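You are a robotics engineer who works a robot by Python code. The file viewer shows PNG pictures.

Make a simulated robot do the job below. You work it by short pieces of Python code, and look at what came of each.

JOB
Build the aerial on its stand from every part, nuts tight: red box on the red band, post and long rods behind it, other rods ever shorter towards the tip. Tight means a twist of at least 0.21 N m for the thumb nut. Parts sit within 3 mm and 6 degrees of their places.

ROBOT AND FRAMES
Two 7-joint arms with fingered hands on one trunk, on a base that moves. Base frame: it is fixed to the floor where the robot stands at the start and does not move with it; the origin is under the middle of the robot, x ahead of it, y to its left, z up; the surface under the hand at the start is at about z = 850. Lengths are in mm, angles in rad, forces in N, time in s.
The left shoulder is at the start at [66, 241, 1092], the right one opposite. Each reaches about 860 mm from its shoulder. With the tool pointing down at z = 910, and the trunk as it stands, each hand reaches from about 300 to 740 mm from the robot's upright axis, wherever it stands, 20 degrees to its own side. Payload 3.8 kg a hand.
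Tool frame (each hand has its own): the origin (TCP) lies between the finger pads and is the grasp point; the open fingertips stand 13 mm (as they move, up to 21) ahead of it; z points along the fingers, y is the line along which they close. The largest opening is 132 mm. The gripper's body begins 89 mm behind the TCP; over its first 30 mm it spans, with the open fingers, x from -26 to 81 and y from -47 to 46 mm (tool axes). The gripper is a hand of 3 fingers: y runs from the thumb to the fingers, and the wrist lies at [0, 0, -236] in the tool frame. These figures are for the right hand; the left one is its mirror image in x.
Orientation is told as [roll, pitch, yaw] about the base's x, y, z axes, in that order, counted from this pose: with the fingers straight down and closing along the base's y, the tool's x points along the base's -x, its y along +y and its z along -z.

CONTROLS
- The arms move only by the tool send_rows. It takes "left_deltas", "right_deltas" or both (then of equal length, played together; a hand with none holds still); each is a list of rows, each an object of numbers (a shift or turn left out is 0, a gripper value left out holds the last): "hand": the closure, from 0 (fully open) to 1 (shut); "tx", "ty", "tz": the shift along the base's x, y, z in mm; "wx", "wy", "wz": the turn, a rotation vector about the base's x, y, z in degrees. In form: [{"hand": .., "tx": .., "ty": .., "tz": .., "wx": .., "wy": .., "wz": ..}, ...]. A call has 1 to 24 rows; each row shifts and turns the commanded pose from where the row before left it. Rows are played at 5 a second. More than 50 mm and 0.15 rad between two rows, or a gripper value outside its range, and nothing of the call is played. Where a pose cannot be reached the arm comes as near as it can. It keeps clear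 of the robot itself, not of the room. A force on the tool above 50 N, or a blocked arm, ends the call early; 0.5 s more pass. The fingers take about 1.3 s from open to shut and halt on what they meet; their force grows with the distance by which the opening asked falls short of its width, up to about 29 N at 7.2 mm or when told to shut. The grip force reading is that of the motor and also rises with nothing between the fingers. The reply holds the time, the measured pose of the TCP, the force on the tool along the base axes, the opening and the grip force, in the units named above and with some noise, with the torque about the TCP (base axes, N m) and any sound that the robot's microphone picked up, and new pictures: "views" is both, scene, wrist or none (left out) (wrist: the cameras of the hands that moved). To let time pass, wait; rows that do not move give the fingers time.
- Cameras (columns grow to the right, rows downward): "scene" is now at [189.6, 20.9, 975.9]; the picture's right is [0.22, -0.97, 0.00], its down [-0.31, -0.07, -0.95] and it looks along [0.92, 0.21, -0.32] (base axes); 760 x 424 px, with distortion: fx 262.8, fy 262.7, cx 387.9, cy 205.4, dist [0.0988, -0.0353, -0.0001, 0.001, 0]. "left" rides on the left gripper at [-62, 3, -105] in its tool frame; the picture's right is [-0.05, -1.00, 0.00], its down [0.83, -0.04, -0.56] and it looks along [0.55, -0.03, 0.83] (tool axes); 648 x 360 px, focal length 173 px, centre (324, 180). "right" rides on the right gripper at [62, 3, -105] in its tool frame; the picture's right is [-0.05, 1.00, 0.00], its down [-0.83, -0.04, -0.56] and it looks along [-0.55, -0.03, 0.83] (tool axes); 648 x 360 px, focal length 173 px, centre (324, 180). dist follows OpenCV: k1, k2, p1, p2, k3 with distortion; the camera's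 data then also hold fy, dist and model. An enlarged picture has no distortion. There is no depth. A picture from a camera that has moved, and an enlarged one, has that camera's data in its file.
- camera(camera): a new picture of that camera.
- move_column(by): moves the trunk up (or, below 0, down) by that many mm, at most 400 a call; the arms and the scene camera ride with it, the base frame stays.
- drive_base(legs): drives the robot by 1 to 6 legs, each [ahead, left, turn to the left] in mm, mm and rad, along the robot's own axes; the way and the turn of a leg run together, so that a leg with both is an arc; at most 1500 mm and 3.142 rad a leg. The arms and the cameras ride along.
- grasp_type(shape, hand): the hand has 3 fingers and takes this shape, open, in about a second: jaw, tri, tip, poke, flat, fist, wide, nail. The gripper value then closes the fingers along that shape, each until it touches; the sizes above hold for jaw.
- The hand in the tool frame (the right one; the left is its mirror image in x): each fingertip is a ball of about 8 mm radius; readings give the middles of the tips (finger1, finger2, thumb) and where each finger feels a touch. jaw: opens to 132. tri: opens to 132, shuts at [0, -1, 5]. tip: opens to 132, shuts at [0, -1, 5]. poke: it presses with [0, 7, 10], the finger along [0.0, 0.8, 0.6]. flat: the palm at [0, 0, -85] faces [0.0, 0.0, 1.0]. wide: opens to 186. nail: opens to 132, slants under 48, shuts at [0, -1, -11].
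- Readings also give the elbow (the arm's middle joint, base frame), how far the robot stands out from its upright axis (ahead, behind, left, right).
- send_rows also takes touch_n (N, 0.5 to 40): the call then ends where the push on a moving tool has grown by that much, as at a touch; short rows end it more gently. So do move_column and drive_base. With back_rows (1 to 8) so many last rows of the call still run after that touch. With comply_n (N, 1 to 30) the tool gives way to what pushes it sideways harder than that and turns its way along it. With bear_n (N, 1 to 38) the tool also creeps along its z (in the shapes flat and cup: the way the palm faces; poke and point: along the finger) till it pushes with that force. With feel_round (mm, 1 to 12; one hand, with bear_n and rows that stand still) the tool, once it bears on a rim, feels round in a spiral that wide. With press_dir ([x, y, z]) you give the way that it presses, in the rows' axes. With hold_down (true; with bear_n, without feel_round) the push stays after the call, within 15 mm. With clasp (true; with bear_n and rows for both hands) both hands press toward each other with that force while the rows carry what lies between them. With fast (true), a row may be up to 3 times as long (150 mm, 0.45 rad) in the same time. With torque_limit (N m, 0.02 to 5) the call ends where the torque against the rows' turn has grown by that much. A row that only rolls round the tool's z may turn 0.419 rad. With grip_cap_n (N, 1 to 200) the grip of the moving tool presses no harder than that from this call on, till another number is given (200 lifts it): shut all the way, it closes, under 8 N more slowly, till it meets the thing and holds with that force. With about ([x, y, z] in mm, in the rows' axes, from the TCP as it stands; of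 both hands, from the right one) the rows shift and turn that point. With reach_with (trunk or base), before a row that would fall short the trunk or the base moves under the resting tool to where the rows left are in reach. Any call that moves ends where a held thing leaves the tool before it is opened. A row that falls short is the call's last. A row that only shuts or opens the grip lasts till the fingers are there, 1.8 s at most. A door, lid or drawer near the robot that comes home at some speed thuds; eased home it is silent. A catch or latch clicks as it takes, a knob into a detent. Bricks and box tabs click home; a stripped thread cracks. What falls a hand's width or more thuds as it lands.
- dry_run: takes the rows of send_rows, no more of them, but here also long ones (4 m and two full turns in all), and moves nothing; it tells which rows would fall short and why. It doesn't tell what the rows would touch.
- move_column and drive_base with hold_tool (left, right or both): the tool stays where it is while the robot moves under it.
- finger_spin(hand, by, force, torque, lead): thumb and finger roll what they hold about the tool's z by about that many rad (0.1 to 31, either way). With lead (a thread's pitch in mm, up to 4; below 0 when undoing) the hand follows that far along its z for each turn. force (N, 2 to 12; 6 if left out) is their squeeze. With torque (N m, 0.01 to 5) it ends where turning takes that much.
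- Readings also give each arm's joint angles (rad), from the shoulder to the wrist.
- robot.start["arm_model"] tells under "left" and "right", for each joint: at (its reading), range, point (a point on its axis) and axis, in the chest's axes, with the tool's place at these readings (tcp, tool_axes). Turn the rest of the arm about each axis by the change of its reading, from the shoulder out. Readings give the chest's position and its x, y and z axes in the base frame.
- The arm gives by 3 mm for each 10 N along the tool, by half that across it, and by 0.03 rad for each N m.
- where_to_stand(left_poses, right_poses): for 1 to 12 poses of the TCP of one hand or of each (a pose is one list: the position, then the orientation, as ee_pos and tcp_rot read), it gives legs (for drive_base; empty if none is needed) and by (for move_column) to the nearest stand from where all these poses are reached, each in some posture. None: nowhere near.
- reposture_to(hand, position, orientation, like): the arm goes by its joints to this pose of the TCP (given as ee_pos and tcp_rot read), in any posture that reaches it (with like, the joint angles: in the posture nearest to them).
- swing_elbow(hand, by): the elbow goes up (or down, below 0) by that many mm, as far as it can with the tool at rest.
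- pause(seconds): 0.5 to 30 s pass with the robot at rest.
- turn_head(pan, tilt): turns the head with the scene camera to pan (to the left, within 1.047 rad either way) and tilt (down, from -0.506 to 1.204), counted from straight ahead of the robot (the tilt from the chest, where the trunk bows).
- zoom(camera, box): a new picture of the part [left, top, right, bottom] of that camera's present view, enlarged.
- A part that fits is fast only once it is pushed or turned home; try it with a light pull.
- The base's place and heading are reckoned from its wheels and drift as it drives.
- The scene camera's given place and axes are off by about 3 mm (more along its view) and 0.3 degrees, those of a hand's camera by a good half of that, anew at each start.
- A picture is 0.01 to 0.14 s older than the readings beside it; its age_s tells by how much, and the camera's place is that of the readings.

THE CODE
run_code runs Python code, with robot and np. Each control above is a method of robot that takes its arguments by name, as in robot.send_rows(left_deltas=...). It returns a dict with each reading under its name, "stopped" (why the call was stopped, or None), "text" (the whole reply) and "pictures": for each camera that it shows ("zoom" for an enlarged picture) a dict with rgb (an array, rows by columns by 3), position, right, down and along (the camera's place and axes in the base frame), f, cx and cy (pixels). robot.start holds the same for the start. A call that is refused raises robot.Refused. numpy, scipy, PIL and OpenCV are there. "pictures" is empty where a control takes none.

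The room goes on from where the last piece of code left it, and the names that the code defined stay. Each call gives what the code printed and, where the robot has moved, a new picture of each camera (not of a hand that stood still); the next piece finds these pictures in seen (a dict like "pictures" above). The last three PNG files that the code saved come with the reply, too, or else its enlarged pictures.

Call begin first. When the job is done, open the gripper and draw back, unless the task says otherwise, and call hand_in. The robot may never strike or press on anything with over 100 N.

Request:
begin()

```text
The code runs in /workdir/runs/start0.
time_s: 0.0
left_ee_pos: [292.3, 327.6, 1212.8]
left_tcp_rot: [0.0, -0.001, -0.001]
left_contact_force: [0.1, 0.7, 0.7]
left_ft_torque: [-0.02, 0.01, -0.04]
left_finger_gap: 132.2
left_finger_force: 0.1
left_shape: jaw
left_fingertips: [[-12.4, 73.8, 5.6], [12.4, 74.2, 5.2], [0.0, -75.8, 4.6]]
left_joint angles: [0.731, 2.272, 0.435, 1.801, -0.653, 1.997, -0.864]
left_elbow: [81.2, 488.3, 1304.5]
right_ee_pos: [439.3, 5.6, 986.3]
right_tcp_rot: [0.001, 0.001, -0.001]
right_contact_force: [0.3, 0.2, -0.1]
right_ft_torque: [0.05, 0.02, 0.0]
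right_finger_gap: 131.9
right_finger_force: 0.0
right_shape: jaw
right_fingertips: [[11.2, 74.3, 5.2], [-11.7, 74.0, 5.1], [-0.1, -75.3, 3.7]]
right_joint angles: [1.852, 0.56, -0.833, 1.728, 1.566, -2.011, -0.028]
right_elbow: [402.5, -264.2, 1097.6]
trunk travel left (down, up): [-400.0, 82.0]
robot x, y, heading: [1.1, 2.0, -0.002]
stands out: [485.0, 280.0, 564.0, 326.0]
chest position: [33.3, 0.7, 1100.2]
chest axes: [[0.9148, 0.0, -0.4039], [0.0, 1.0, 0.0], [0.4039, 0.0, 0.9148]]
head pan, tilt: [0.225, 0.323]
at 0 s; pictures: scene, right, left
```

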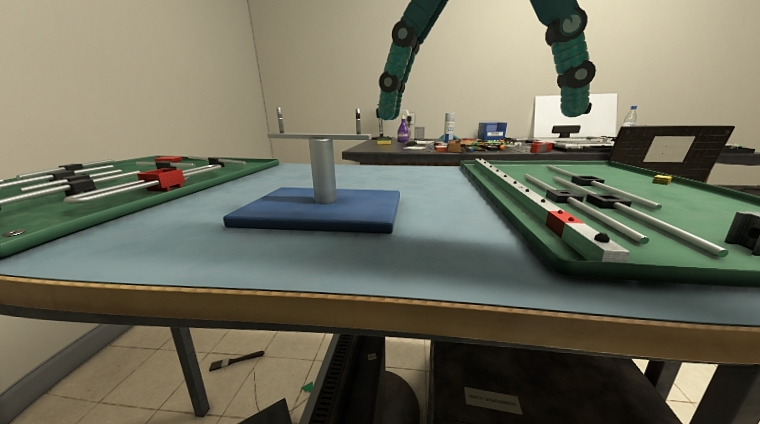

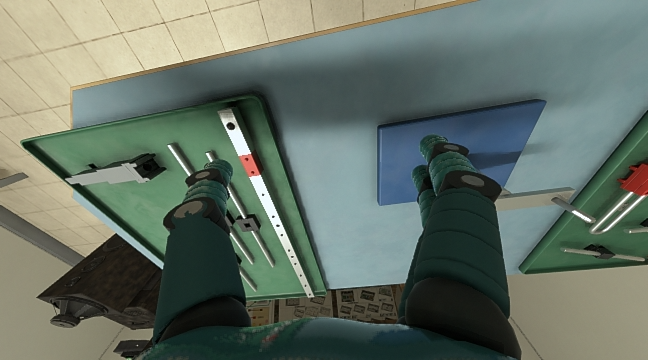

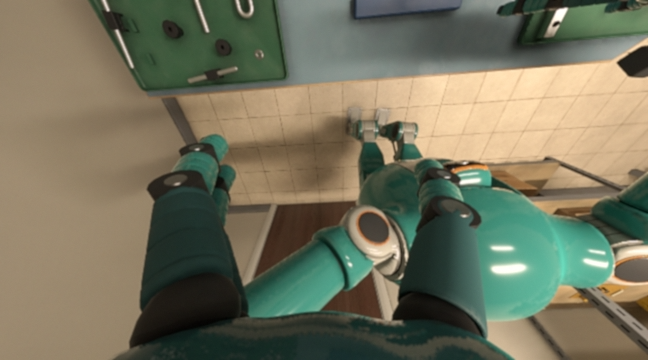

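```python
import numpy as np, cv2, json
from PIL import Image
print(robot.start.keys())
print(robot.start['arm_model'])
for k,v in robot.start['pictures'].items():
    print(k,{a:(b if a!='rgb' else b.shape) for a,b in v.items()})
r=robot.zoom(camera='scene',box=[440,120,760,300])
r=robot.zoom(camera='scene',box=[0,110,290,270])
r=robot.zoom(camera='scene',box=[200,90,440,240])
print(r.keys())
```

```text
dict_keys(['stopped', 'text', 'time_s', 'left_ee_pos', 'left_tcp_rot', 'left_contact_force', 'left_ft_torque', 'left_finger_gap', 'left_finger_force', 'left_shape', 'left_fingertips', 'left_joint angles', 'left_elbow', 'right_ee_pos', 'right_tcp_rot', 'right_contact_force', 'right_ft_torque', 'right_finger_gap', 'right_finger_force', 'right_shape', 'right_fingertips', 'right_joint angles', 'right_elbow', 'trunk travel left (down, up)', 'robot x, y, heading', 'stands out', 'chest position', 'chest axes', 'head pan, tilt', 'pictures', 'arm_model'])
{'left': {'at': [0.73217, 2.27329, 0.43406, 1.80188, -0.65345, 1.99718, -0.86359], 'range': [[-1.15192, 2.96706], [-0.40143, 2.56563], [-2.56563, 2.56563], [0.03491, 2.51327], [-2.86234, 2.86234], [-2.00713, 2.00713], [-3.00197, 3.00197]], 'point': [[20.0, 173.9, 0.0], [33.6, 241.4, 5.0], [8.3, 318.1, 58.2], [-38.5, 484.5, 206.2], [1.1, 448.1, 290.2], [95.2, 328.3, 423.4], [117.5, 328.3, 373.1]], 'axis': [[0.0, -0.9553, -0.2955], [0.7437, -0.1975, 0.6386], [0.2618, -0.7929, -0.5502], [0.8708, 0.4399, -0.2195], [-0.465, 0.592, -0.6583], [0.5945, 0.7598, 0.2634], [-0.405, -0.0001, 0.9143]], 'slides': [False, False, False, False, False, False, False], 'tcp': [190.9, 328.3, 207.3], 'tool_axes': [[-0.9143, 0.0007, -0.405], [0.0006, 1.0, 0.0004], [0.405, 0.0001, -0.9143]]}, 'right': {'at': [1.85214, 0.56077, -0.83287, 1.7277, 1.56591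, -2.0101, -0.02793], 'range': [[-1.15192, 2.96706], [-0.40143, 2.56563], [-2.56563, 2.56563], [0.03491, 2.51327], [-2.86234, 2.86234], [-2.00713, 2.00713], [-3.00197, 3.00197]], 'point': [[20.0, -173.9, 0.0], [39.6, -235.2, 24.9], [129.4, -251.4, 57.1], [338.7, -262.7, 145.6], [351.7, -177.4, 195.5], [321.6, 5.7, 276.3], [343.8, 5.7, 225.9]], 'axis': [[0.0, -0.9553, 0.2955], [0.2777, -0.2839, -0.9178], [0.9282, -0.167, 0.3325], [-0.3721, -0.4252, 0.8251], [-0.1486, 0.9047, 0.3992], [0.9144, -0.028, 0.4038], [0.404, 0.0, -0.9148]], 'slides': [False, False, False, False, False, False, False], 'tcp': [417.1, 5.7, 60.0], 'tool_axes': [[-0.9148, 0.0001, -0.404], [0.0001, 1.0, 0.0], [0.404, 0.0, -0.9148]]}}
scene {'position': array([189.6,  20.9, 975.9]), 'right': array([ 0.2239, -0.9746,  0.    ]), 'down': array([-0.3092, -0.0711, -0.9483]), 'along': array([ 0.9242,  0.2124, -0.3173]), 'f': 262.8, 'cx': 387.9, 'cy': 205.4, 'fy': 262.7, 'dist': array([ 0.0988, -0.0353, -0.0001,  0.001 ,  0.    ]), 'model': 'radial', 'age_s': 0.107, 'rgb': (424, 760, 3)}
right {'position': array([ 376. ,    8.7, 1093.2]), 'right': array([ 5.390e-02,  9.985e-01, -7.000e-04]), 'down': array([ 0.8301, -0.0443,  0.5558]), 'along': array([ 0.555 , -0.0305, -0.8313]), 'f': 173.0, 'cx': 324.0, 'cy': 180.0, 'age_s': 0.124, 'rgb': (360, 648, 3)}
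left {'position': array([ 351.3,  331. , 1318.7]), 'right': array([ 0.0527, -0.9986, -0.001 ]), 'down': array([-0.8307, -0.0444,  0.5549]), 'along': array([-0.5541, -0.0285, -0.8319]), 'f': 173.0, 'cx': 324.0, 'cy': 180.0, 'age_s': 0.095, 'rgb': (360, 648, 3)}
dict_keys(['stopped', 'text', '2.86 times; it has an f, cx and cy of its own', 'pictures'])
at 0 s; pictures: 002_zoom.png, 003_zoom.png, 004_zoom.png
```

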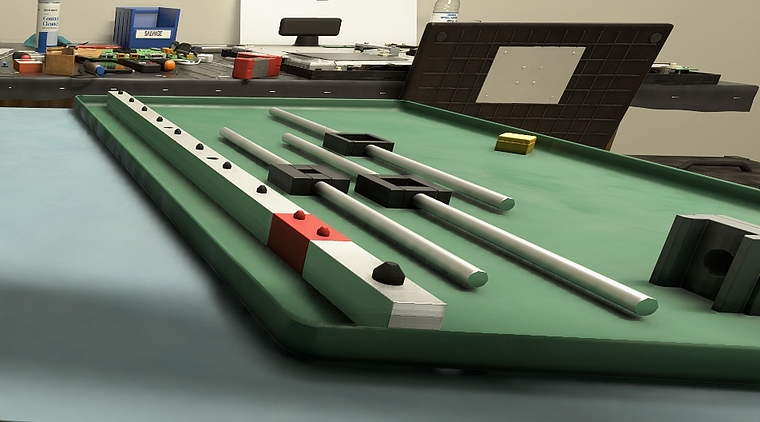

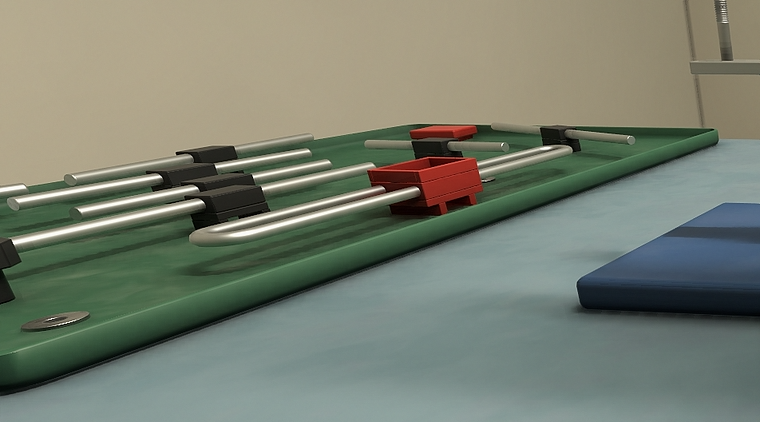

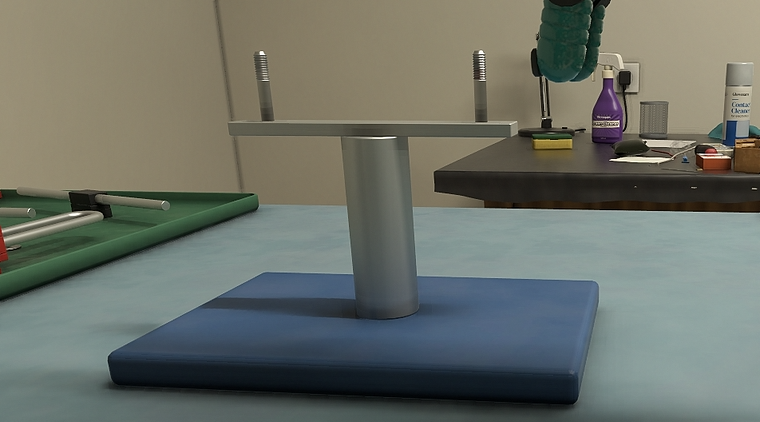

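```python
from scipy.spatial.transform import Rotation as Rot
R0=np.diag([-1.,1,-1])
def rpy2R(r): return Rot.from_euler('xyz',r).as_matrix()@R0
def R2rpy(R): return Rot.from_matrix(R@R0.T).as_euler('xyz')
S={}
def upd(r):
    for k,v in r.items():
        if k not in('pictures','text'): S[k]=v
    return r
upd(robot.start)
def pos(h): return np.array(S[h+'_ee_pos'],float)
def ori(h): return rpy2R(S[h+'_tcp_rot'])
def brief(h=None):
    for hh in ([h] if h else ['left','right']):
        print(hh,'pos',S[hh+'_ee_pos'],'rot',S[hh+'_tcp_rot'],'F',S[hh+'_contact_force'],'T',S[hh+'_ft_torque'],'gap',S[hh+'_finger_gap'],'gf',S[hh+'_finger_force'],'stopped',S.get('stopped'))
def save(name,rgb):
    Image.fromarray(np.asarray(rgb).astype(np.uint8)).save(name)
r=upd(robot.move_column(by=80))
print(r['text'])
r=upd(robot.turn_head(pan=0.3,tilt=0.55))
print(r['text'])
```

```text
time_s: 1.5
left_ee_pos: [294.3, 328.8, 1291.8]
left_tcp_rot: [0.001, 0.004, 0.0]
left_contact_force: [0.1, -0.3, 0.2]
left_ft_torque: [0.0, -0.02, 0.02]
left_finger_gap: 132.2
left_finger_force: 0.0
left_shape: jaw
left_fingertips: [[-12.4, 73.8, 5.6], [12.4, 74.2, 5.2], [0.0, -75.8, 4.6]]
left_joint angles: [0.171, 2.423, 0.473, 1.676, -0.634, 1.824, -1.086]
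left_elbow: [37.4, 443.4, 1428.9]
right_ee_pos: [440.9, 5.2, 1064.6]
right_tcp_rot: [-0.001, 0.004, 0.003]
right_contact_force: [0.5, -0.4, 0.0]
right_ft_torque: [0.01, 0.03, 0.01]
right_finger_gap: 131.9
right_finger_force: 0.0
right_shape: jaw
right_fingertips: [[11.2, 74.3, 5.2], [-11.7, 74.0, 5.1], [-0.1, -75.3, 3.7]]
right_joint angles: [1.592, 0.456, -0.853, 1.517, 1.48, -1.974, -0.229]
right_elbow: [350.0, -253.2, 1189.5]
trunk travel left (down, up): [-480.0, 2.0]
robot x, y, heading: [1.1, 2.0, -0.002]
stands out: [486.0, 280.0, 524.0, 325.0]
chest position: [-14.7, 0.0, 1181.6]
chest axes: [[0.9913, -0.0001, -0.1317], [0.0001, 1.0, -0.0001], [0.1317, 0.0001, 0.9913]]
head pan, tilt: [0.225, 0.323]
time_s: 2.7
left_ee_pos: [291.8, 328.4, 1293.1]
left_tcp_rot: [-0.001, -0.004, 0.0]
left_contact_force: [0.5, -0.9, -0.3]
left_ft_torque: [-0.02, -0.01, 0.0]
left_finger_gap: 132.2
left_finger_force: 0.2
left_shape: jaw
left_fingertips: [[-12.4, 73.8, 5.6], [12.4, 74.2, 5.2], [0.0, -75.8, 4.6]]
left_joint angles: [0.175, 2.421, 0.473, 1.677, -0.635, 1.826, -1.084]
left_elbow: [30.6, 444.9, 1433.4]
right_ee_pos: [438.8, 5.4, 1067.1]
right_tcp_rot: [-0.003, -0.002, 0.002]
right_contact_force: [0.1, 0.2, -0.2]
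right_ft_torque: [0.0, -0.06, 0.0]
right_finger_gap: 131.9
right_finger_force: 0.0
right_shape: jaw
right_fingertips: [[11.2, 74.3, 5.2], [-11.7, 74.0, 5.1], [-0.1, -75.3, 3.7]]
right_joint angles: [1.595, 0.456, -0.852, 1.518, 1.482, -1.974, -0.227]
right_elbow: [348.2, -256.2, 1189.6]
trunk travel left (down, up): [-480.0, 2.0]
robot x, y, heading: [1.1, 2.0, -0.002]
stands out: [483.0, 280.0, 524.0, 325.0]
chest position: [-16.2, -0.8, 1182.9]
chest axes: [[0.9915, 0.0, -0.1298], [0.0, 1.0, 0.0], [0.1298, 0.0, 0.9915]]
head pan, tilt: [0.302, 0.55]
at 3 s; pictures: scene, right, left
```

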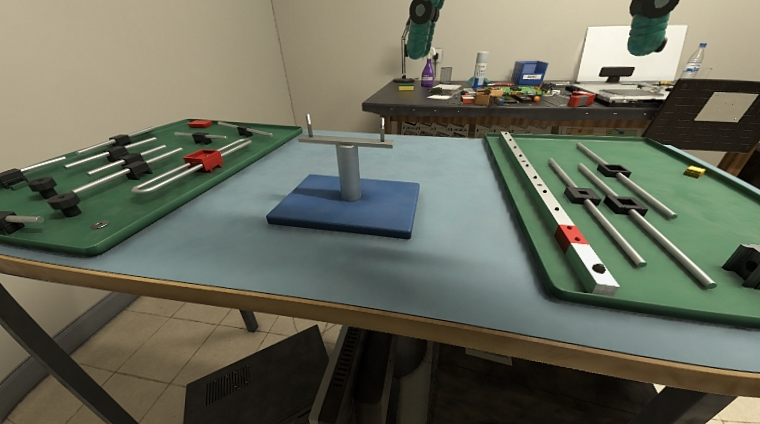

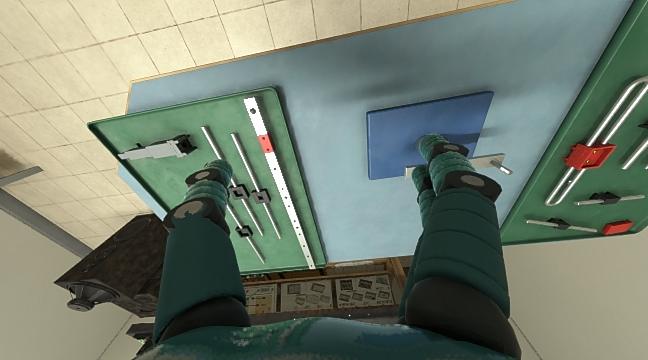

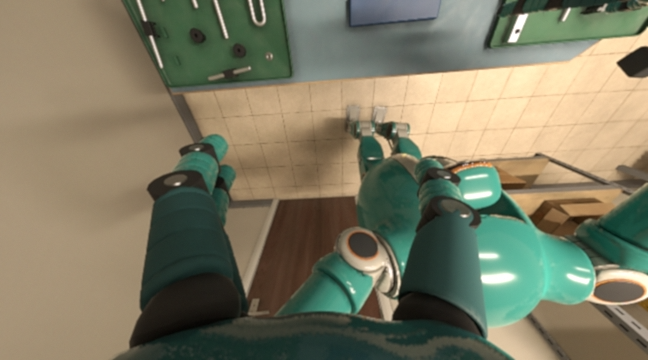

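```python
def rows_to(p0,Ra,p1,Rb,step=40.,astep=0.13,n=None,hand=None):
    dp=np.array(p1,float)-p0
    rv=Rot.from_matrix(Rb@Ra.T).as_rotvec()
    if n is None: n=max(1,int(np.ceil(max(np.linalg.norm(dp)/step,np.linalg.norm(rv)/astep))))
    rows=[]
    for i in range(n):
        d=dict(tx=dp[0]/n,ty=dp[1]/n,tz=dp[2]/n,wx=np.degrees(rv[0])/n,wy=np.degrees(rv[1])/n,wz=np.degrees(rv[2])/n)
        d={k:float(v) for k,v in d.items()}
        if hand is not None: d['hand']=hand
        rows.append(d)
    return rows
def send(h,rows,**kw):
    r=None
    for i in range(0,len(rows),24):
        r=upd(robot.send_rows(**{h+'_deltas':rows[i:i+24]},**kw))
        if r['stopped']: print('STOPPED:',r['stopped']); break
    return r
def move(h,p=None,R=None,step=40.,astep=0.13,hand=None,n=None,**kw):
    p=pos(h) if p is None else np.array(p,float)
    if R is None: R=ori(h)
    R=np.array(R,float)
    if R.shape==(3,): R=rpy2R(R)
    return send(h,rows_to(pos(h),ori(h),p,R,step,astep,n,hand),**kw)
def dry(h,p,R):
    R=np.array(R,float)
    if R.shape==(3,): R=rpy2R(R)
    rows=rows_to(pos(h),ori(h),p,R,100,0.3)
    r=robot.dry_run(**{h+'_deltas':rows}); return r['text']
def proj(pic,P):
    P=np.atleast_2d(np.array(P,float))-pic['position']
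    x=P@pic['right'];y=P@pic['down'];z=P@pic['along']
    x=x/z;y=y/z
    if pic.get('dist') is not None:
        k1,k2,p1,p2,k3=pic['dist'];r2=x*x+y*y
        f=1+k1*r2+k2*r2**2+k3*r2**3
        x,y=x*f+2*p1*x*y+p2*(r2+2*x*x),y*f+p1*(r2+2*y*y)+2*p2*x*y
    return np.stack([pic['f']*x+pic['cx'],pic.get('fy',pic['f'])*y+pic['cy']],1)
def ray(pic,u,v):
    x=(u-pic['cx'])/pic['f'];y=(v-pic['cy'])/pic.get('fy',pic['f'])
    if pic.get('dist') is not None:
        q=cv2.undistortPoints(np.array([[[x,y]]],float),np.eye(3),np.array(pic['dist'],float))[0,0];x,y=q
    d=pic['right']*x+pic['down']*y+pic['along']
    return np.array(pic['position'],float),d/np.linalg.norm(d)
def onz(pic,u,v,z):
    o,d=ray(pic,u,v); return o+d*(z-o[2])/d[2]
def tri(obs):
    A=np.zeros((3,3));b=np.zeros(3);rs=[]
    for pic,u,v in obs:
        o,d=ray(pic,u,v);M=np.eye(3)-np.outer(d,d);A+=M;b+=M@o;rs.append((o,M))
    p=np.linalg.solve(A,b)
    return p,[round(float(np.linalg.norm(M@(p-o))),2) for o,M in rs]
def zoom(cam,box): return robot.zoom(camera=cam,box=[float(b) for b in box])['pictures']['zoom']
def cam(c): return robot.camera(camera=c)['pictures'][c]
np.set_printoptions(precision=2,suppress=True)
z1=zoom('right',[80,70,340,290])
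z2=zoom('scene',[0,100,310,270])
z3=zoom('scene',[480,110,760,330])
for z in (z1,z2,z3): print({a:(b if a!='rgb' else b.shape) for a,b in z.items()})
```

```text
{'position': array([ 377.3,    7.5, 1171.8]), 'right': array([ 0.05,  1.  , -0.  ]), 'down': array([ 0.83, -0.04,  0.56]), 'along': array([ 0.56, -0.03, -0.83]), 'f': 283.0, 'cx': 510.5, 'cy': 180.0, 'age_s': 0.11, 'rgb': (360, 648, 3)}
{'position': array([ 194. ,   26.7, 1063.8]), 'right': array([ 0.3 , -0.95,  0.  ]), 'down': array([-0.5 , -0.16, -0.85]), 'along': array([ 0.81,  0.25, -0.52]), 'f': 663.3, 'cx': 944.6, 'cy': 260.5, 'age_s': 0.126, 'rgb': (422, 760, 3)}
{'position': array([ 194. ,   26.7, 1063.8]), 'right': array([ 0.3 , -0.95,  0.  ]), 'down': array([-0.5 , -0.16, -0.85]), 'along': array([ 0.81,  0.25, -0.52]), 'f': 516.6, 'cx': -52.6, 'cy': 183.3, 'age_s': 0.126, 'rgb': (422, 760, 3)}
at 3 s; pictures: 008_zoom.png, 009_zoom.png, 010_zoom.png
```

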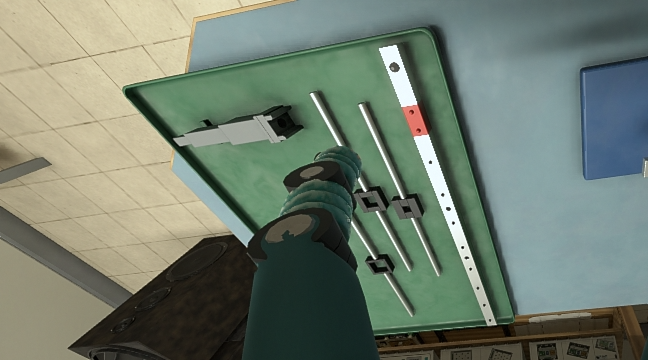

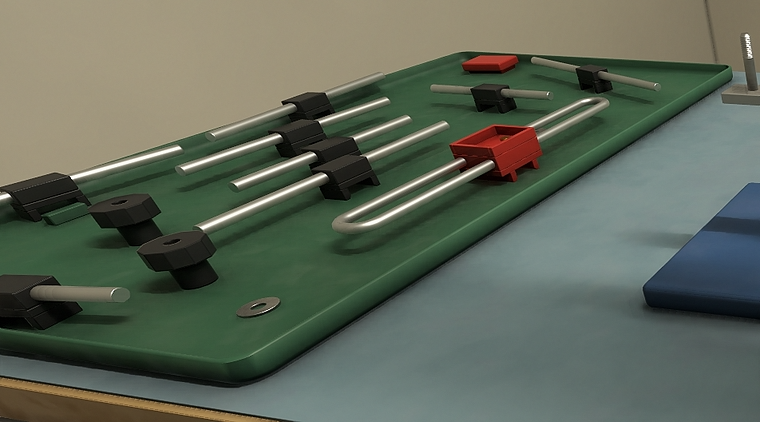

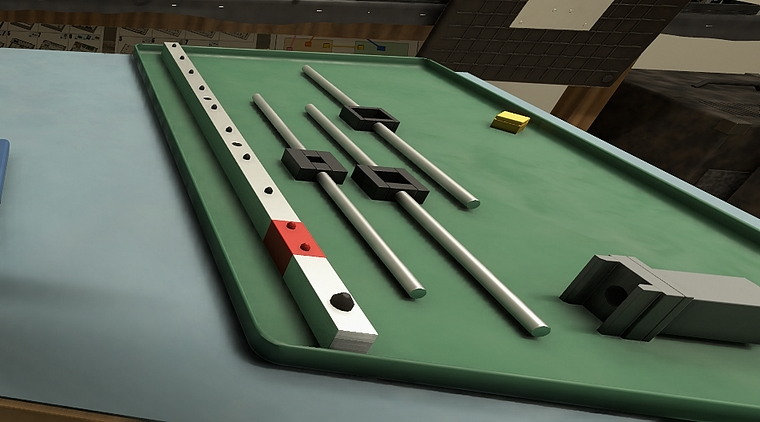

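```python
print(dry('right',[520,-130,1060],[0,0.3,0]))
print(dry('right',[520,-130,1060],[0,0.55,0]))
print(dry('right',[480,-130,1060],[0,0.0,0]))
print(dry('left',[480,450,1100],[0,0.0,0]))
print(dry('left',[480,450,1100],[0,-0.5,0]))
```

```text
every row is in reach
right fingertips at the last pose, as now bent (base frame): [[508.0, -56.0, 1059.0], [531.0, -56.0, 1052.0], [519.0, -205.0, 1056.0]]
right hand would fall short: row 2 (row 2: joint 6 at its end (1 is at the shoulder); short by 8.0 mm and 0.035 rad; the last pose is in reach with the trunk moved by -50.0 mm; with reach_with the robot looks for a place from which the rows are in reach)
right fingertips at the last pose, as now bent (base frame): [[508.0, -56.0, 1062.0], [528.0, -56.0, 1050.0], [518.0, -205.0, 1057.0]]
every row is in reach
right fingertips at the last pose, as now bent (base frame): [[469.0, -56.0, 1056.0], [493.0, -56.0, 1055.0], [480.0, -205.0, 1056.0]]
every row is in reach
left fingertips at the last pose, as now bent (base frame): [[492.0, 524.0, 1095.0], [468.0, 524.0, 1095.0], [480.0, 375.0, 1096.0]]
every row is in reach
left fingertips at the last pose, as now bent (base frame): [[493.0, 524.0, 1102.0], [472.0, 524.0, 1090.0], [482.0, 375.0, 1097.0]]
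at 3 s; pictures: scene
```

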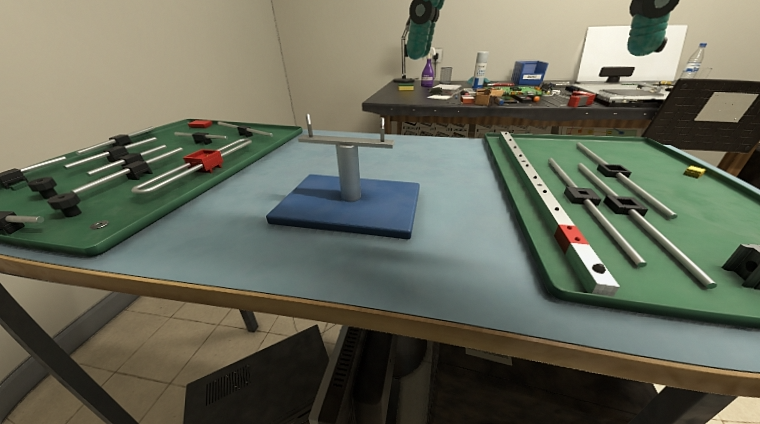

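```python
sc=seen['scene']
for n,(u,v,z) in dict(boomnear=(603,286,870),boomfar=(505,132,870),post=(745,262,870),yellow=(695,171,860),standbase1=(267,215,862),sb2=(412,232,862),sb3=(419,183,862),sb4=(310,175,862),washer=(99,225,853),box=(203,158,875),lid=(201,123,860),trayL1=(98,250,860),trayL2=(300,128,860),trayL3=(187,119,860),tf1=(0,257,850),tf2=(759,372,850)).items():
    print(n,onz(sc,u,v,z))
move('right',[500,-170,1060],[0,0.3,0])
move('left',[560,500,1080],[0,-0.45,0])
brief()
```

```text
boomnear [ 420.13 -107.42  870.  ]
boomfar [915.64 -53.07 870.  ]
post [ 498.43 -249.53  870.  ]
yellow [ 778.54 -348.25  860.  ]
standbase1 [435.54 274.66 862.  ]
sb2 [456.29  76.55 862.  ]
sb3 [594.    95.73 862.  ]
sb4 [566.65 288.96 862.  ]
washer [364.76 472.16 853.  ]
box [546.8  494.59 875.  ]
lid [777.5  756.09 860.  ]
trayL1 [325.89 404.12 860.  ]
trayL2 [831.09 479.98 860.  ]
trayL3 [797.38 827.11 860.  ]
tf1 [289.44 517.35 850.  ]
tf2 [ 381.95 -204.42  850.  ]
left pos [560.3, 500.5, 1077.0] rot [0.005, -0.451, -0.005] F [0.1, 0.2, -0.2] T [0.02, -0.02, -0.03] gap 132.2 gf 0.0 stopped None
right pos [498.1, -168.5, 1059.8] rot [0.007, 0.304, 0.003] F [0.1, 0.1, 0.2] T [0.04, 0.04, 0.01] gap 131.9 gf 0.0 stopped None
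at 7 s; pictures: scene, right, left
```

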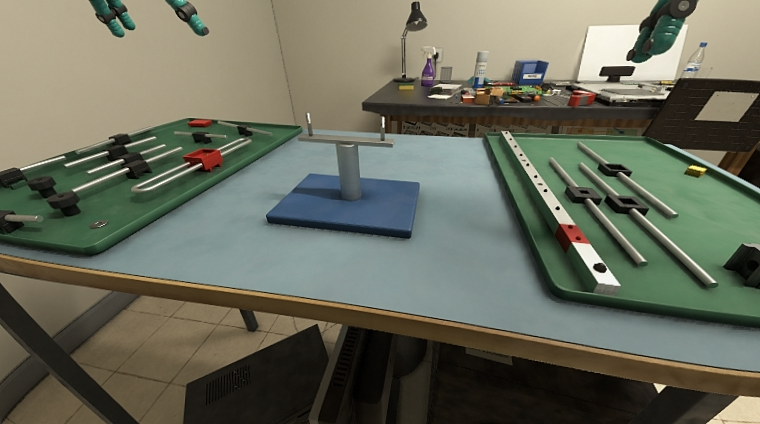

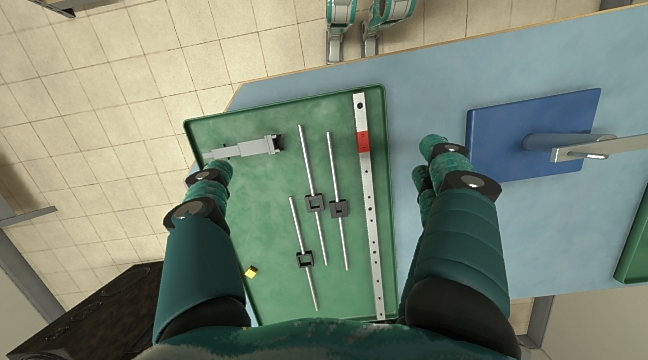

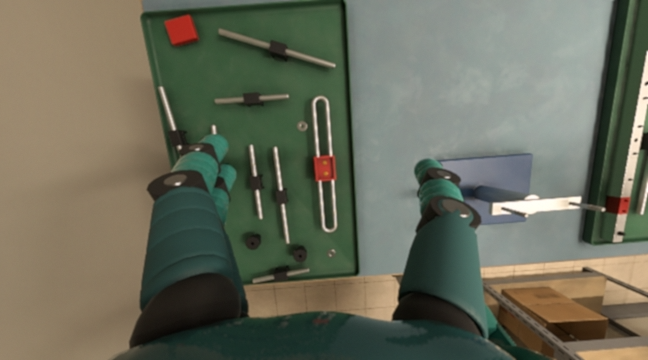

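```python
def zc(cam_,u,v,w,name=None):
    H={'scene':424/760}.get(cam_,360/648)
    z=zoom(cam_,[u-w/2,v-w*H/2,u+w/2,v+w*H/2]); return z
A1=zc('right',250,150,130)
A2=zc('right',345,130,150)
A3=zc('right',335,235,190)
```

```text
at 7 s; pictures: 020_zoom.png, 021_zoom.png, 022_zoom.png
```

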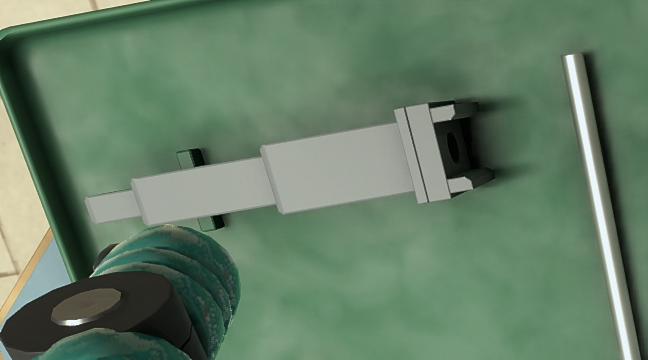

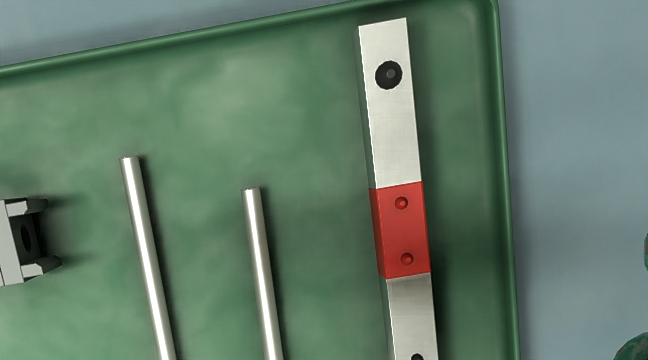

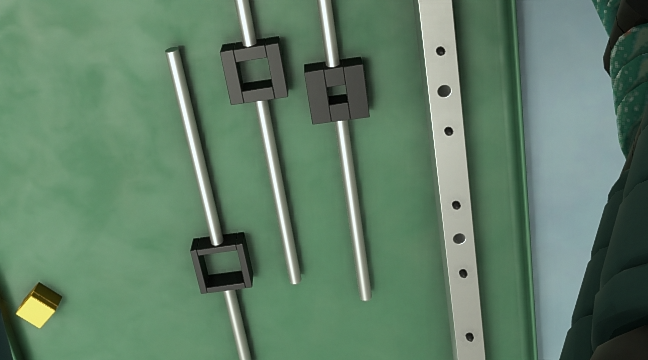

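```python
B1=zc('left',250,60,200)
B2=zc('left',290,165,160)
B3=zc('left',295,245,130)
```

```text
at 7 s; pictures: 023_zoom.png, 024_zoom.png, 025_zoom.png
```

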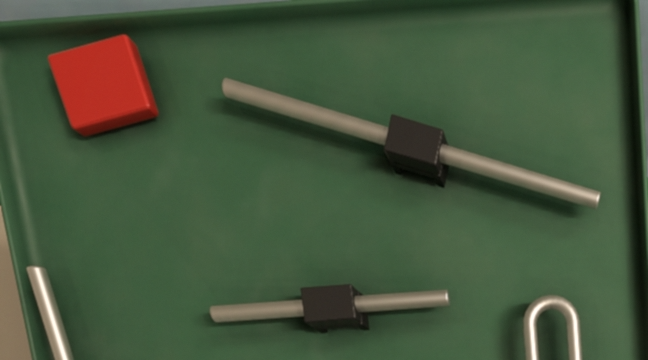

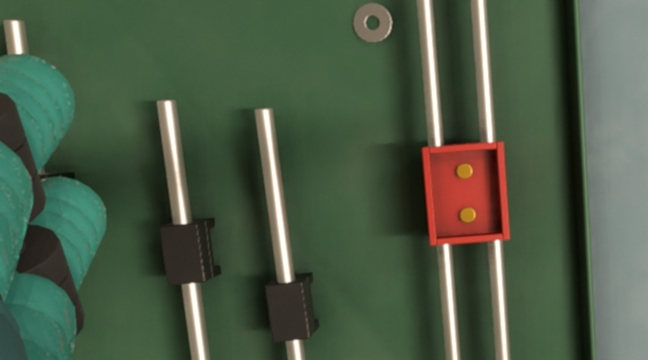

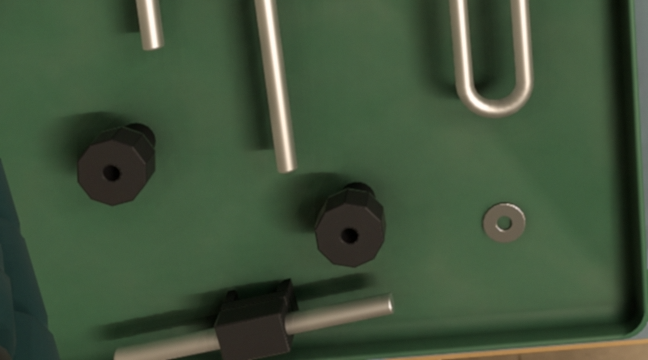

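```python
def tiles(cam_,box,mag=4):
    W,H=(760,424) if cam_=='scene' else (648,360)
    w=W/mag;h=H/mag
    l,t,r_,b=box
    l=max(l,0);t=max(t,0);r_=min(r_,W);b=min(b,H)
    nx=max(1,int(np.ceil((r_-l)/(w*0.92))));ny=max(1,int(np.ceil((b-t)/(h*0.92))))
    xs=np.linspace(l,r_-w,nx) if nx>1 else [(l+r_-w)/2]
    ys=np.linspace(t,b-h,ny) if ny>1 else [(t+b-h)/2]
    out=[]
    for x in xs:
        for y in ys:
            x=min(max(x,0),W-w);y=min(max(y,0),H-h)
            out.append(zoom(cam_,[x,y,x+w,y+h]))
    return out
def ortho(pics,xr,yr,z,s=2.,name=None,grid=20,marks=None):
    # picture: up = +x, left = +y
    xs=xr[1]-(np.arange(int((xr[1]-xr[0])*s))+.5)/s
    ys=yr[1]-(np.arange(int((yr[1]-yr[0])*s))+.5)/s
    X,Y=np.meshgrid(xs,ys,indexing='ij')
    P=np.stack([X.ravel(),Y.ravel(),np.full(X.size,z)],1)
    out=np.zeros(X.shape+(3,),np.uint8);best=np.zeros(X.shape)
    for p in pics:
        uv=proj(p,P).astype(np.float32);h,w=p['rgb'].shape[:2]
        u=uv[:,0].reshape(X.shape);v=uv[:,1].reshape(X.shape)
        front=((P-p['position'])@p['along']).reshape(X.shape)>0
        m=np.minimum(np.minimum(u,w-u),np.minimum(v,h-v))*front
        im=cv2.remap(np.ascontiguousarray(p['rgb']),u-PO,v-PO,cv2.INTER_LINEAR)
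        k=m>best;out[k]=im[k];best[k]=m[k]
    raw=out.copy()
    if grid:
        for x in np.arange(np.ceil(xr[0]/grid)*grid,xr[1],grid):
            v=int((xr[1]-x)*s);cv2.line(out,(0,v),(8,v),(255,255,0),1);cv2.putText(out,str(int(x)),(9,v+4),0,0.35,(255,255,0),1)
            for y in np.arange(np.ceil(yr[0]/grid)*grid,yr[1],grid):
                cv2.circle(out,(int((yr[1]-y)*s),v),1,(255,255,0),-1)
        for y in np.arange(np.ceil(yr[0]/grid)*grid,yr[1],grid):
            u=int((yr[1]-y)*s);cv2.line(out,(u,0),(u,8),(255,255,0),1);cv2.putText(out,str(int(y)),(u-12,20),0,0.35,(255,255,0),1)
    if marks is not None:
        for m in marks: cv2.drawMarker(out,(int((yr[1]-m[1])*s),int((xr[1]-m[0])*s)),(255,0,255),cv2.MARKER_CROSS,9,1)
    if name: save(name,out)
    return raw
PO=0.5
TR1=tiles('right',[170,70,420,340],4)
TL1=tiles('left',[130,0,370,290],4)
ortho(TR1,(380,940),(-420,0),870,2,'o1.png')
ortho(TL1,(300,860),(380,840),870,2,'o2.png');
```

```text
at 7 s; pictures: o1.png, o2.png
```

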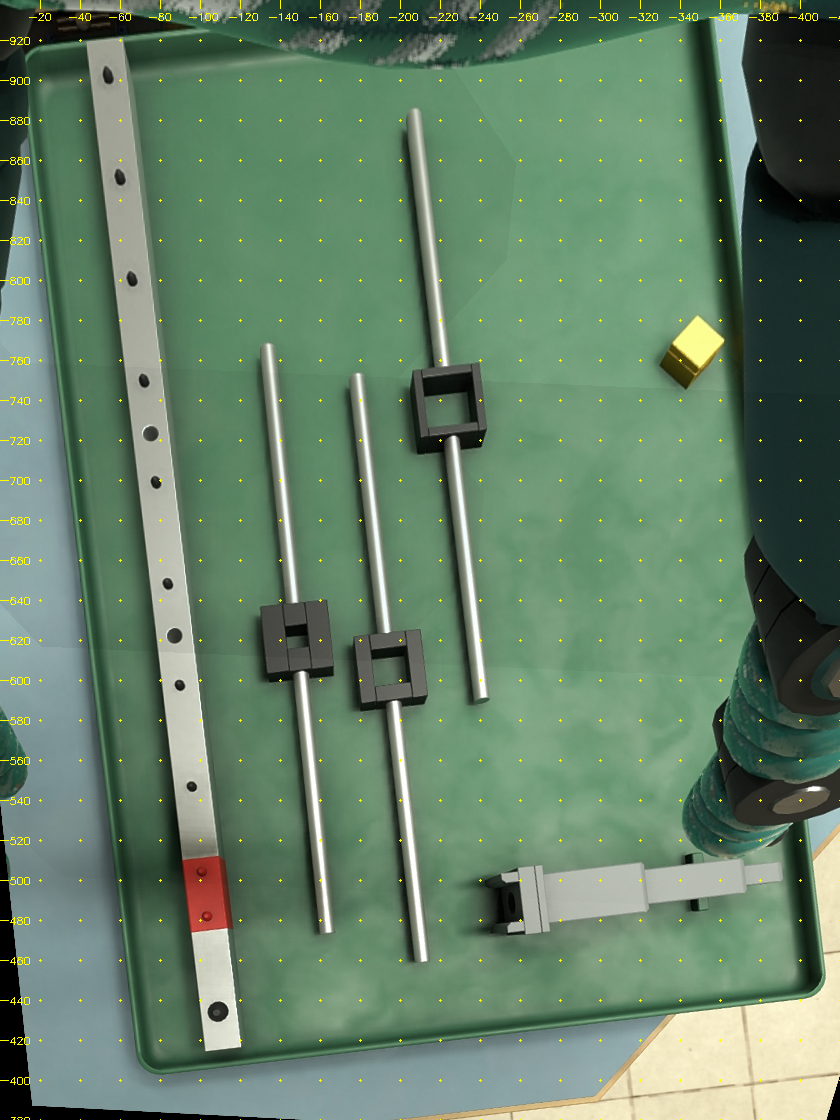

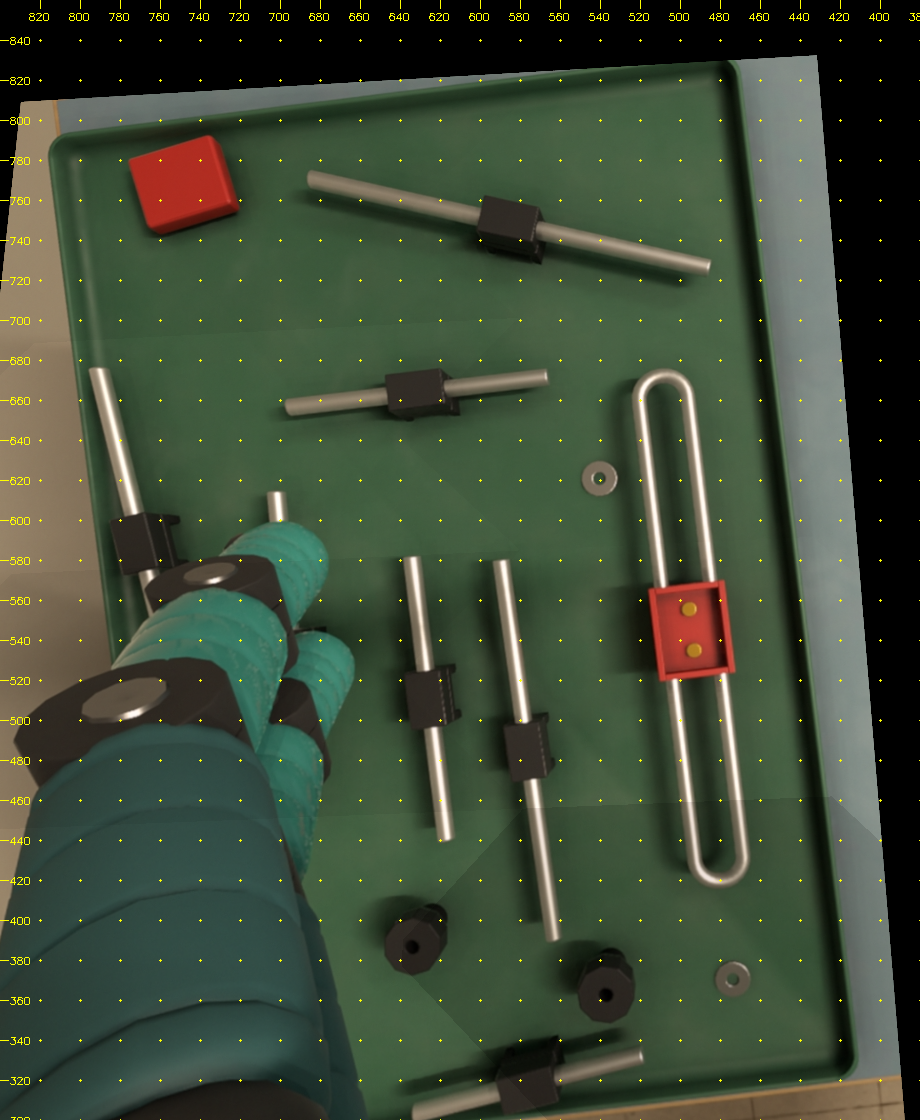

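```python
upd(robot.turn_head(pan=0.9,tilt=0.4))
sc=cam('scene')
def zat(cam_,P,w,pic=None):
    pic=pic or cam(cam_)
    u,v=proj(pic,P)[0]
    W,H=(760,424) if cam_=='scene' else (648,360)
    h=w*H/W
    u=min(max(u,w/2),W-w/2);v=min(max(v,h/2),H-h/2)
    return zoom(cam_,[u-w/2,v-h/2,u+w/2,v+h/2])
C1=zat('scene',[360,560,865],127,sc)
C2=zat('scene',[520,540,865],127,sc)
upd(robot.turn_head(pan=-0.7,tilt=0.45))
C3=zat('scene',[490,-310,865],140)
save('a.png',C1['rgb']);save('b.png',C2['rgb']);save('c.png',C3['rgb'])
```

```text
at 10 s; pictures: scene, a.png, b.png, c.png
```

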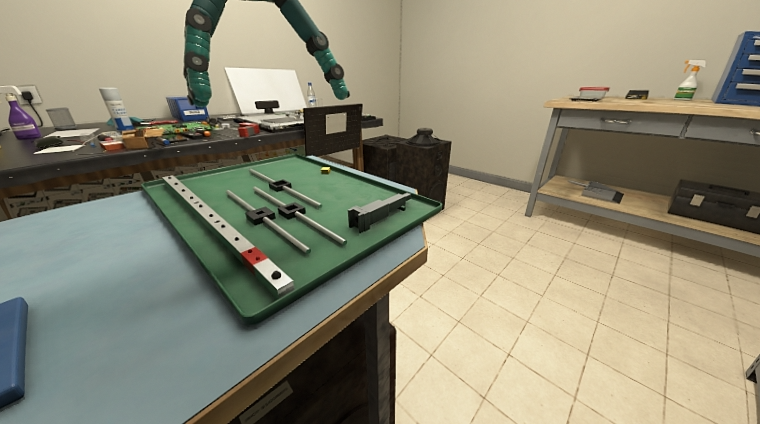

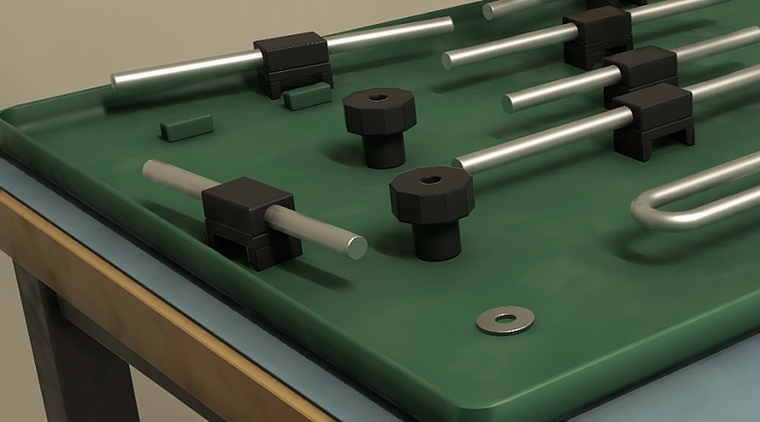

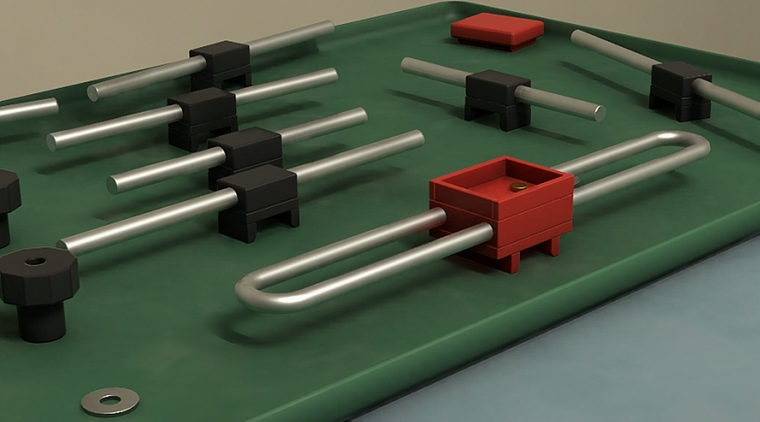

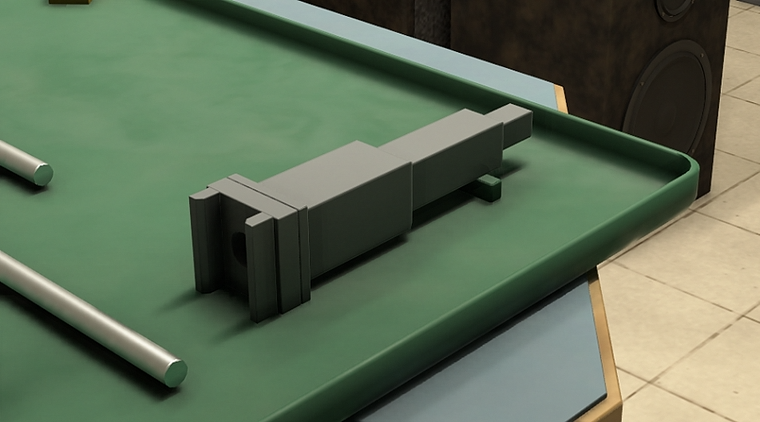

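```python
print(dry('right',[700,-300,960],[0,-0.2,0]))
move('right',[690,-320,980],[0,-0.2,0]); brief('right')
p=cam('right')
D1=zat('right',[770,-348,862],108,p)
D2=zat('scene',[770,-348,862],127)
D3=zat('right',[900,-55,862],108,p)
save('a.png',D1['rgb']);save('b.png',D2['rgb']);save('c.png',D3['rgb'])
```

```text
right hand would fall short: row 3 (row 3: the arm is stretched; short by 20.0 mm and 0.035 rad; the last pose is in reach with the trunk moved by -50.0 mm; with reach_with the robot looks for a place from which the rows are in reach)
right fingertips at the last pose, as now bent (base frame): [[692.0, -227.0, 953.0], [716.0, -227.0, 958.0], [703.0, -376.0, 957.0]]
right pos [689.0, -317.3, 982.2] rot [-0.002, -0.186, -0.007] F [-0.4, 0.2, 0.4] T [-0.02, 0.02, -0.02] gap 131.9 gf 0.1 stopped None
at 12 s; pictures: scene, right, a.png, b.png, c.png
```

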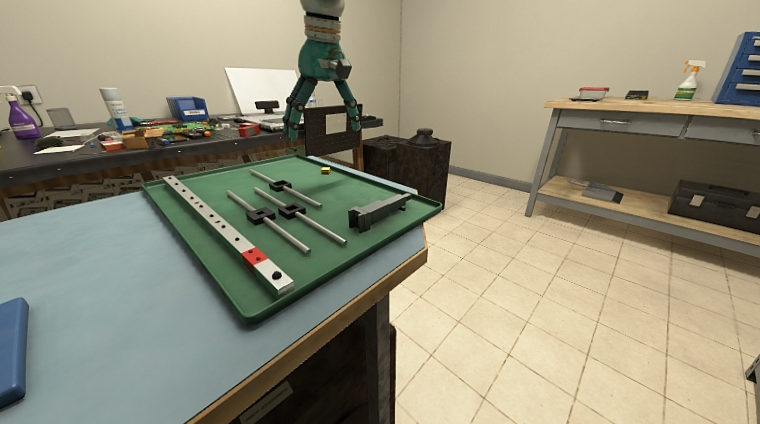

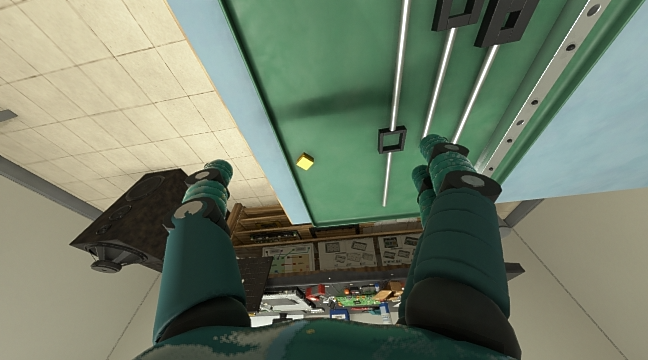

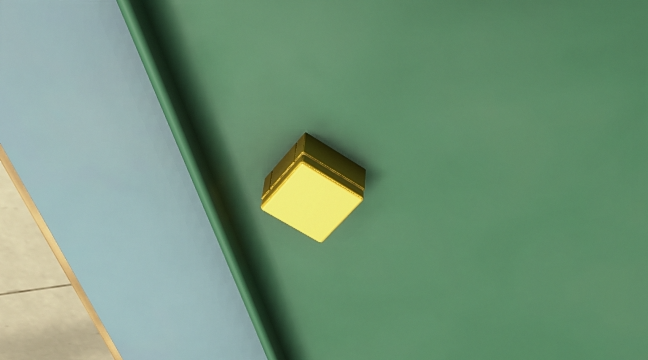

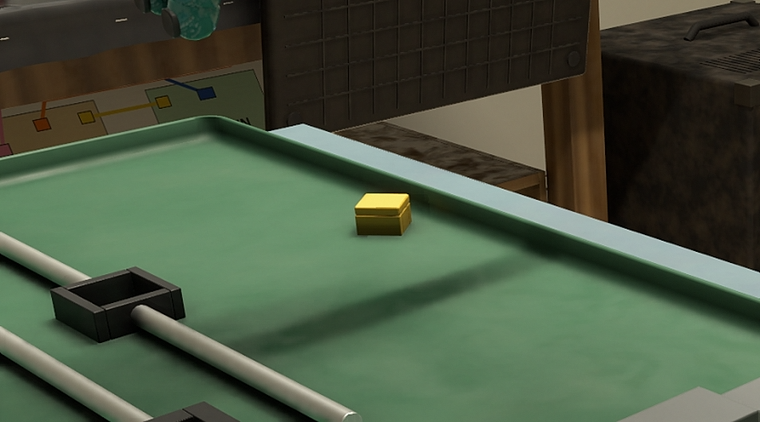

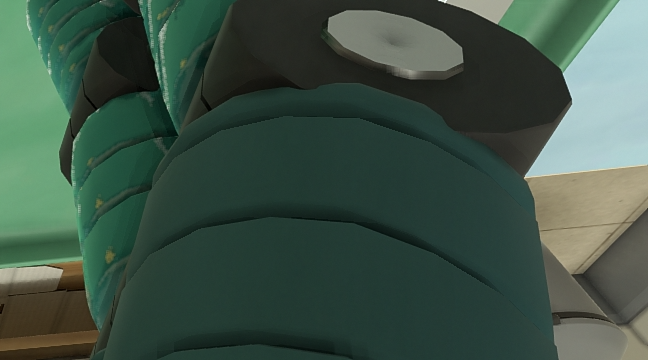

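```python
def yc(z):
    im=z['rgb'].astype(int); m=(im[...,0]>200)&(im[...,1]>200)&(im[...,2]<160)
    v,u=np.nonzero(m); return u.mean()+.5,v.mean()+.5
u,v=proj(p,[770,-348,862])[0]
for i in range(6):
    r=upd(robot.pause(seconds=0.5))
    z=zoom('right',[u-54,v-30,u+54,v+30])
    c=yc(z)
    print(r['time_s'],r['right_ee_pos'],r['right_tcp_rot'],z['position'],np.round(z['along'],4).tolist(),np.round(c,2),onz(z,*c,866), r['chest position'])
print(robot.camera(camera='right')['text'])
save('a.png',z['rgb'][:10,:10])
```

```text
12.5 [689.1, -317.5, 982.4] [-0.004, -0.189, -0.009] [ 608.2 -314.1 1073.3] [0.7003, -0.0366, -0.7129] [291.5  199.81] [ 773.36 -356.89  866.  ] [-15.5, -0.8, 1181.9]
13.0 [689.1, -317.4, 982.4] [-0.004, -0.189, -0.009] [ 608.2 -314.  1073.4] [0.7002, -0.0364, -0.713] [296.48 199.13] [ 773.24 -355.45  866.  ] [-15.6, -0.9, 1182.0]
13.5 [689.0, -317.4, 982.5] [-0.004, -0.189, -0.009] [ 608.2 -314.1 1073.4] [0.7002, -0.0364, -0.7129] [282.52 202.19] [ 774.03 -359.26  866.  ] [-15.6, -0.9, 1182.0]
14.0 [689.0, -317.5, 982.5] [-0.004, -0.189, -0.009] [ 608.2 -314.1 1073.4] [0.7003, -0.0365, -0.7129] [289.01 200.58] [ 773.64 -357.55  866.  ] [-15.6, -0.9, 1182.0]
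14.5 [689.0, -317.5, 982.5] [-0.004, -0.189, -0.009] [ 608.1 -314.1 1073.4] [0.7002, -0.0365, -0.7129] [271.57 204.33] [ 774.45 -362.19  866.  ] [-15.6, -0.9, 1182.0]
15.1 [689.0, -317.5, 982.5] [-0.004, -0.189, -0.009] [ 608.1 -314.1 1073.4] [0.7002, -0.0365, -0.7129] [290.36 200.33] [ 773.45 -357.19  866.  ] [-15.6, -0.9, 1182.0]
taken
at 15 s; pictures: scene, a.png
```

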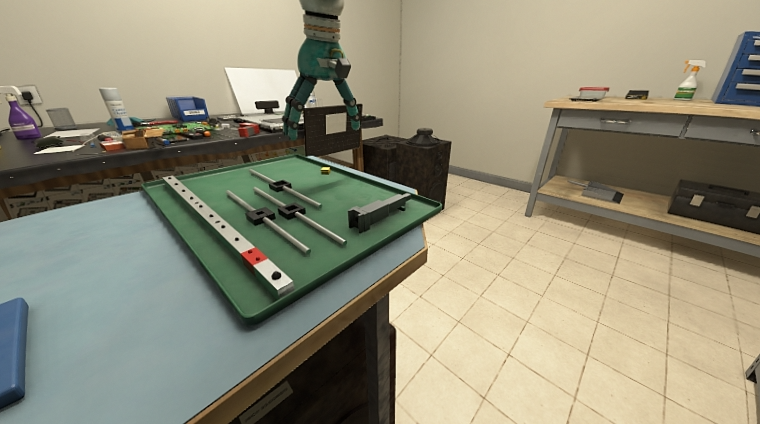

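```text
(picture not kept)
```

```python
move('right',[480,-230,1050],[0,0.2,0.12])
r=upd(robot.turn_head(pan=0.2,tilt=1.15))
pl=robot.start['pictures']['left']
print(onz(pl,352,108,20),onz(pl,382,110,20),onz(pl,352,135,20))
print(S['stands out'])
```

```text
[107.14 121.3   20.  ] [105.13 -93.39  20.  ] [-86.95  93.48  20.  ]
[584.0, 280.0, 584.0, 482.0]
at 19 s; pictures: scene, right
```

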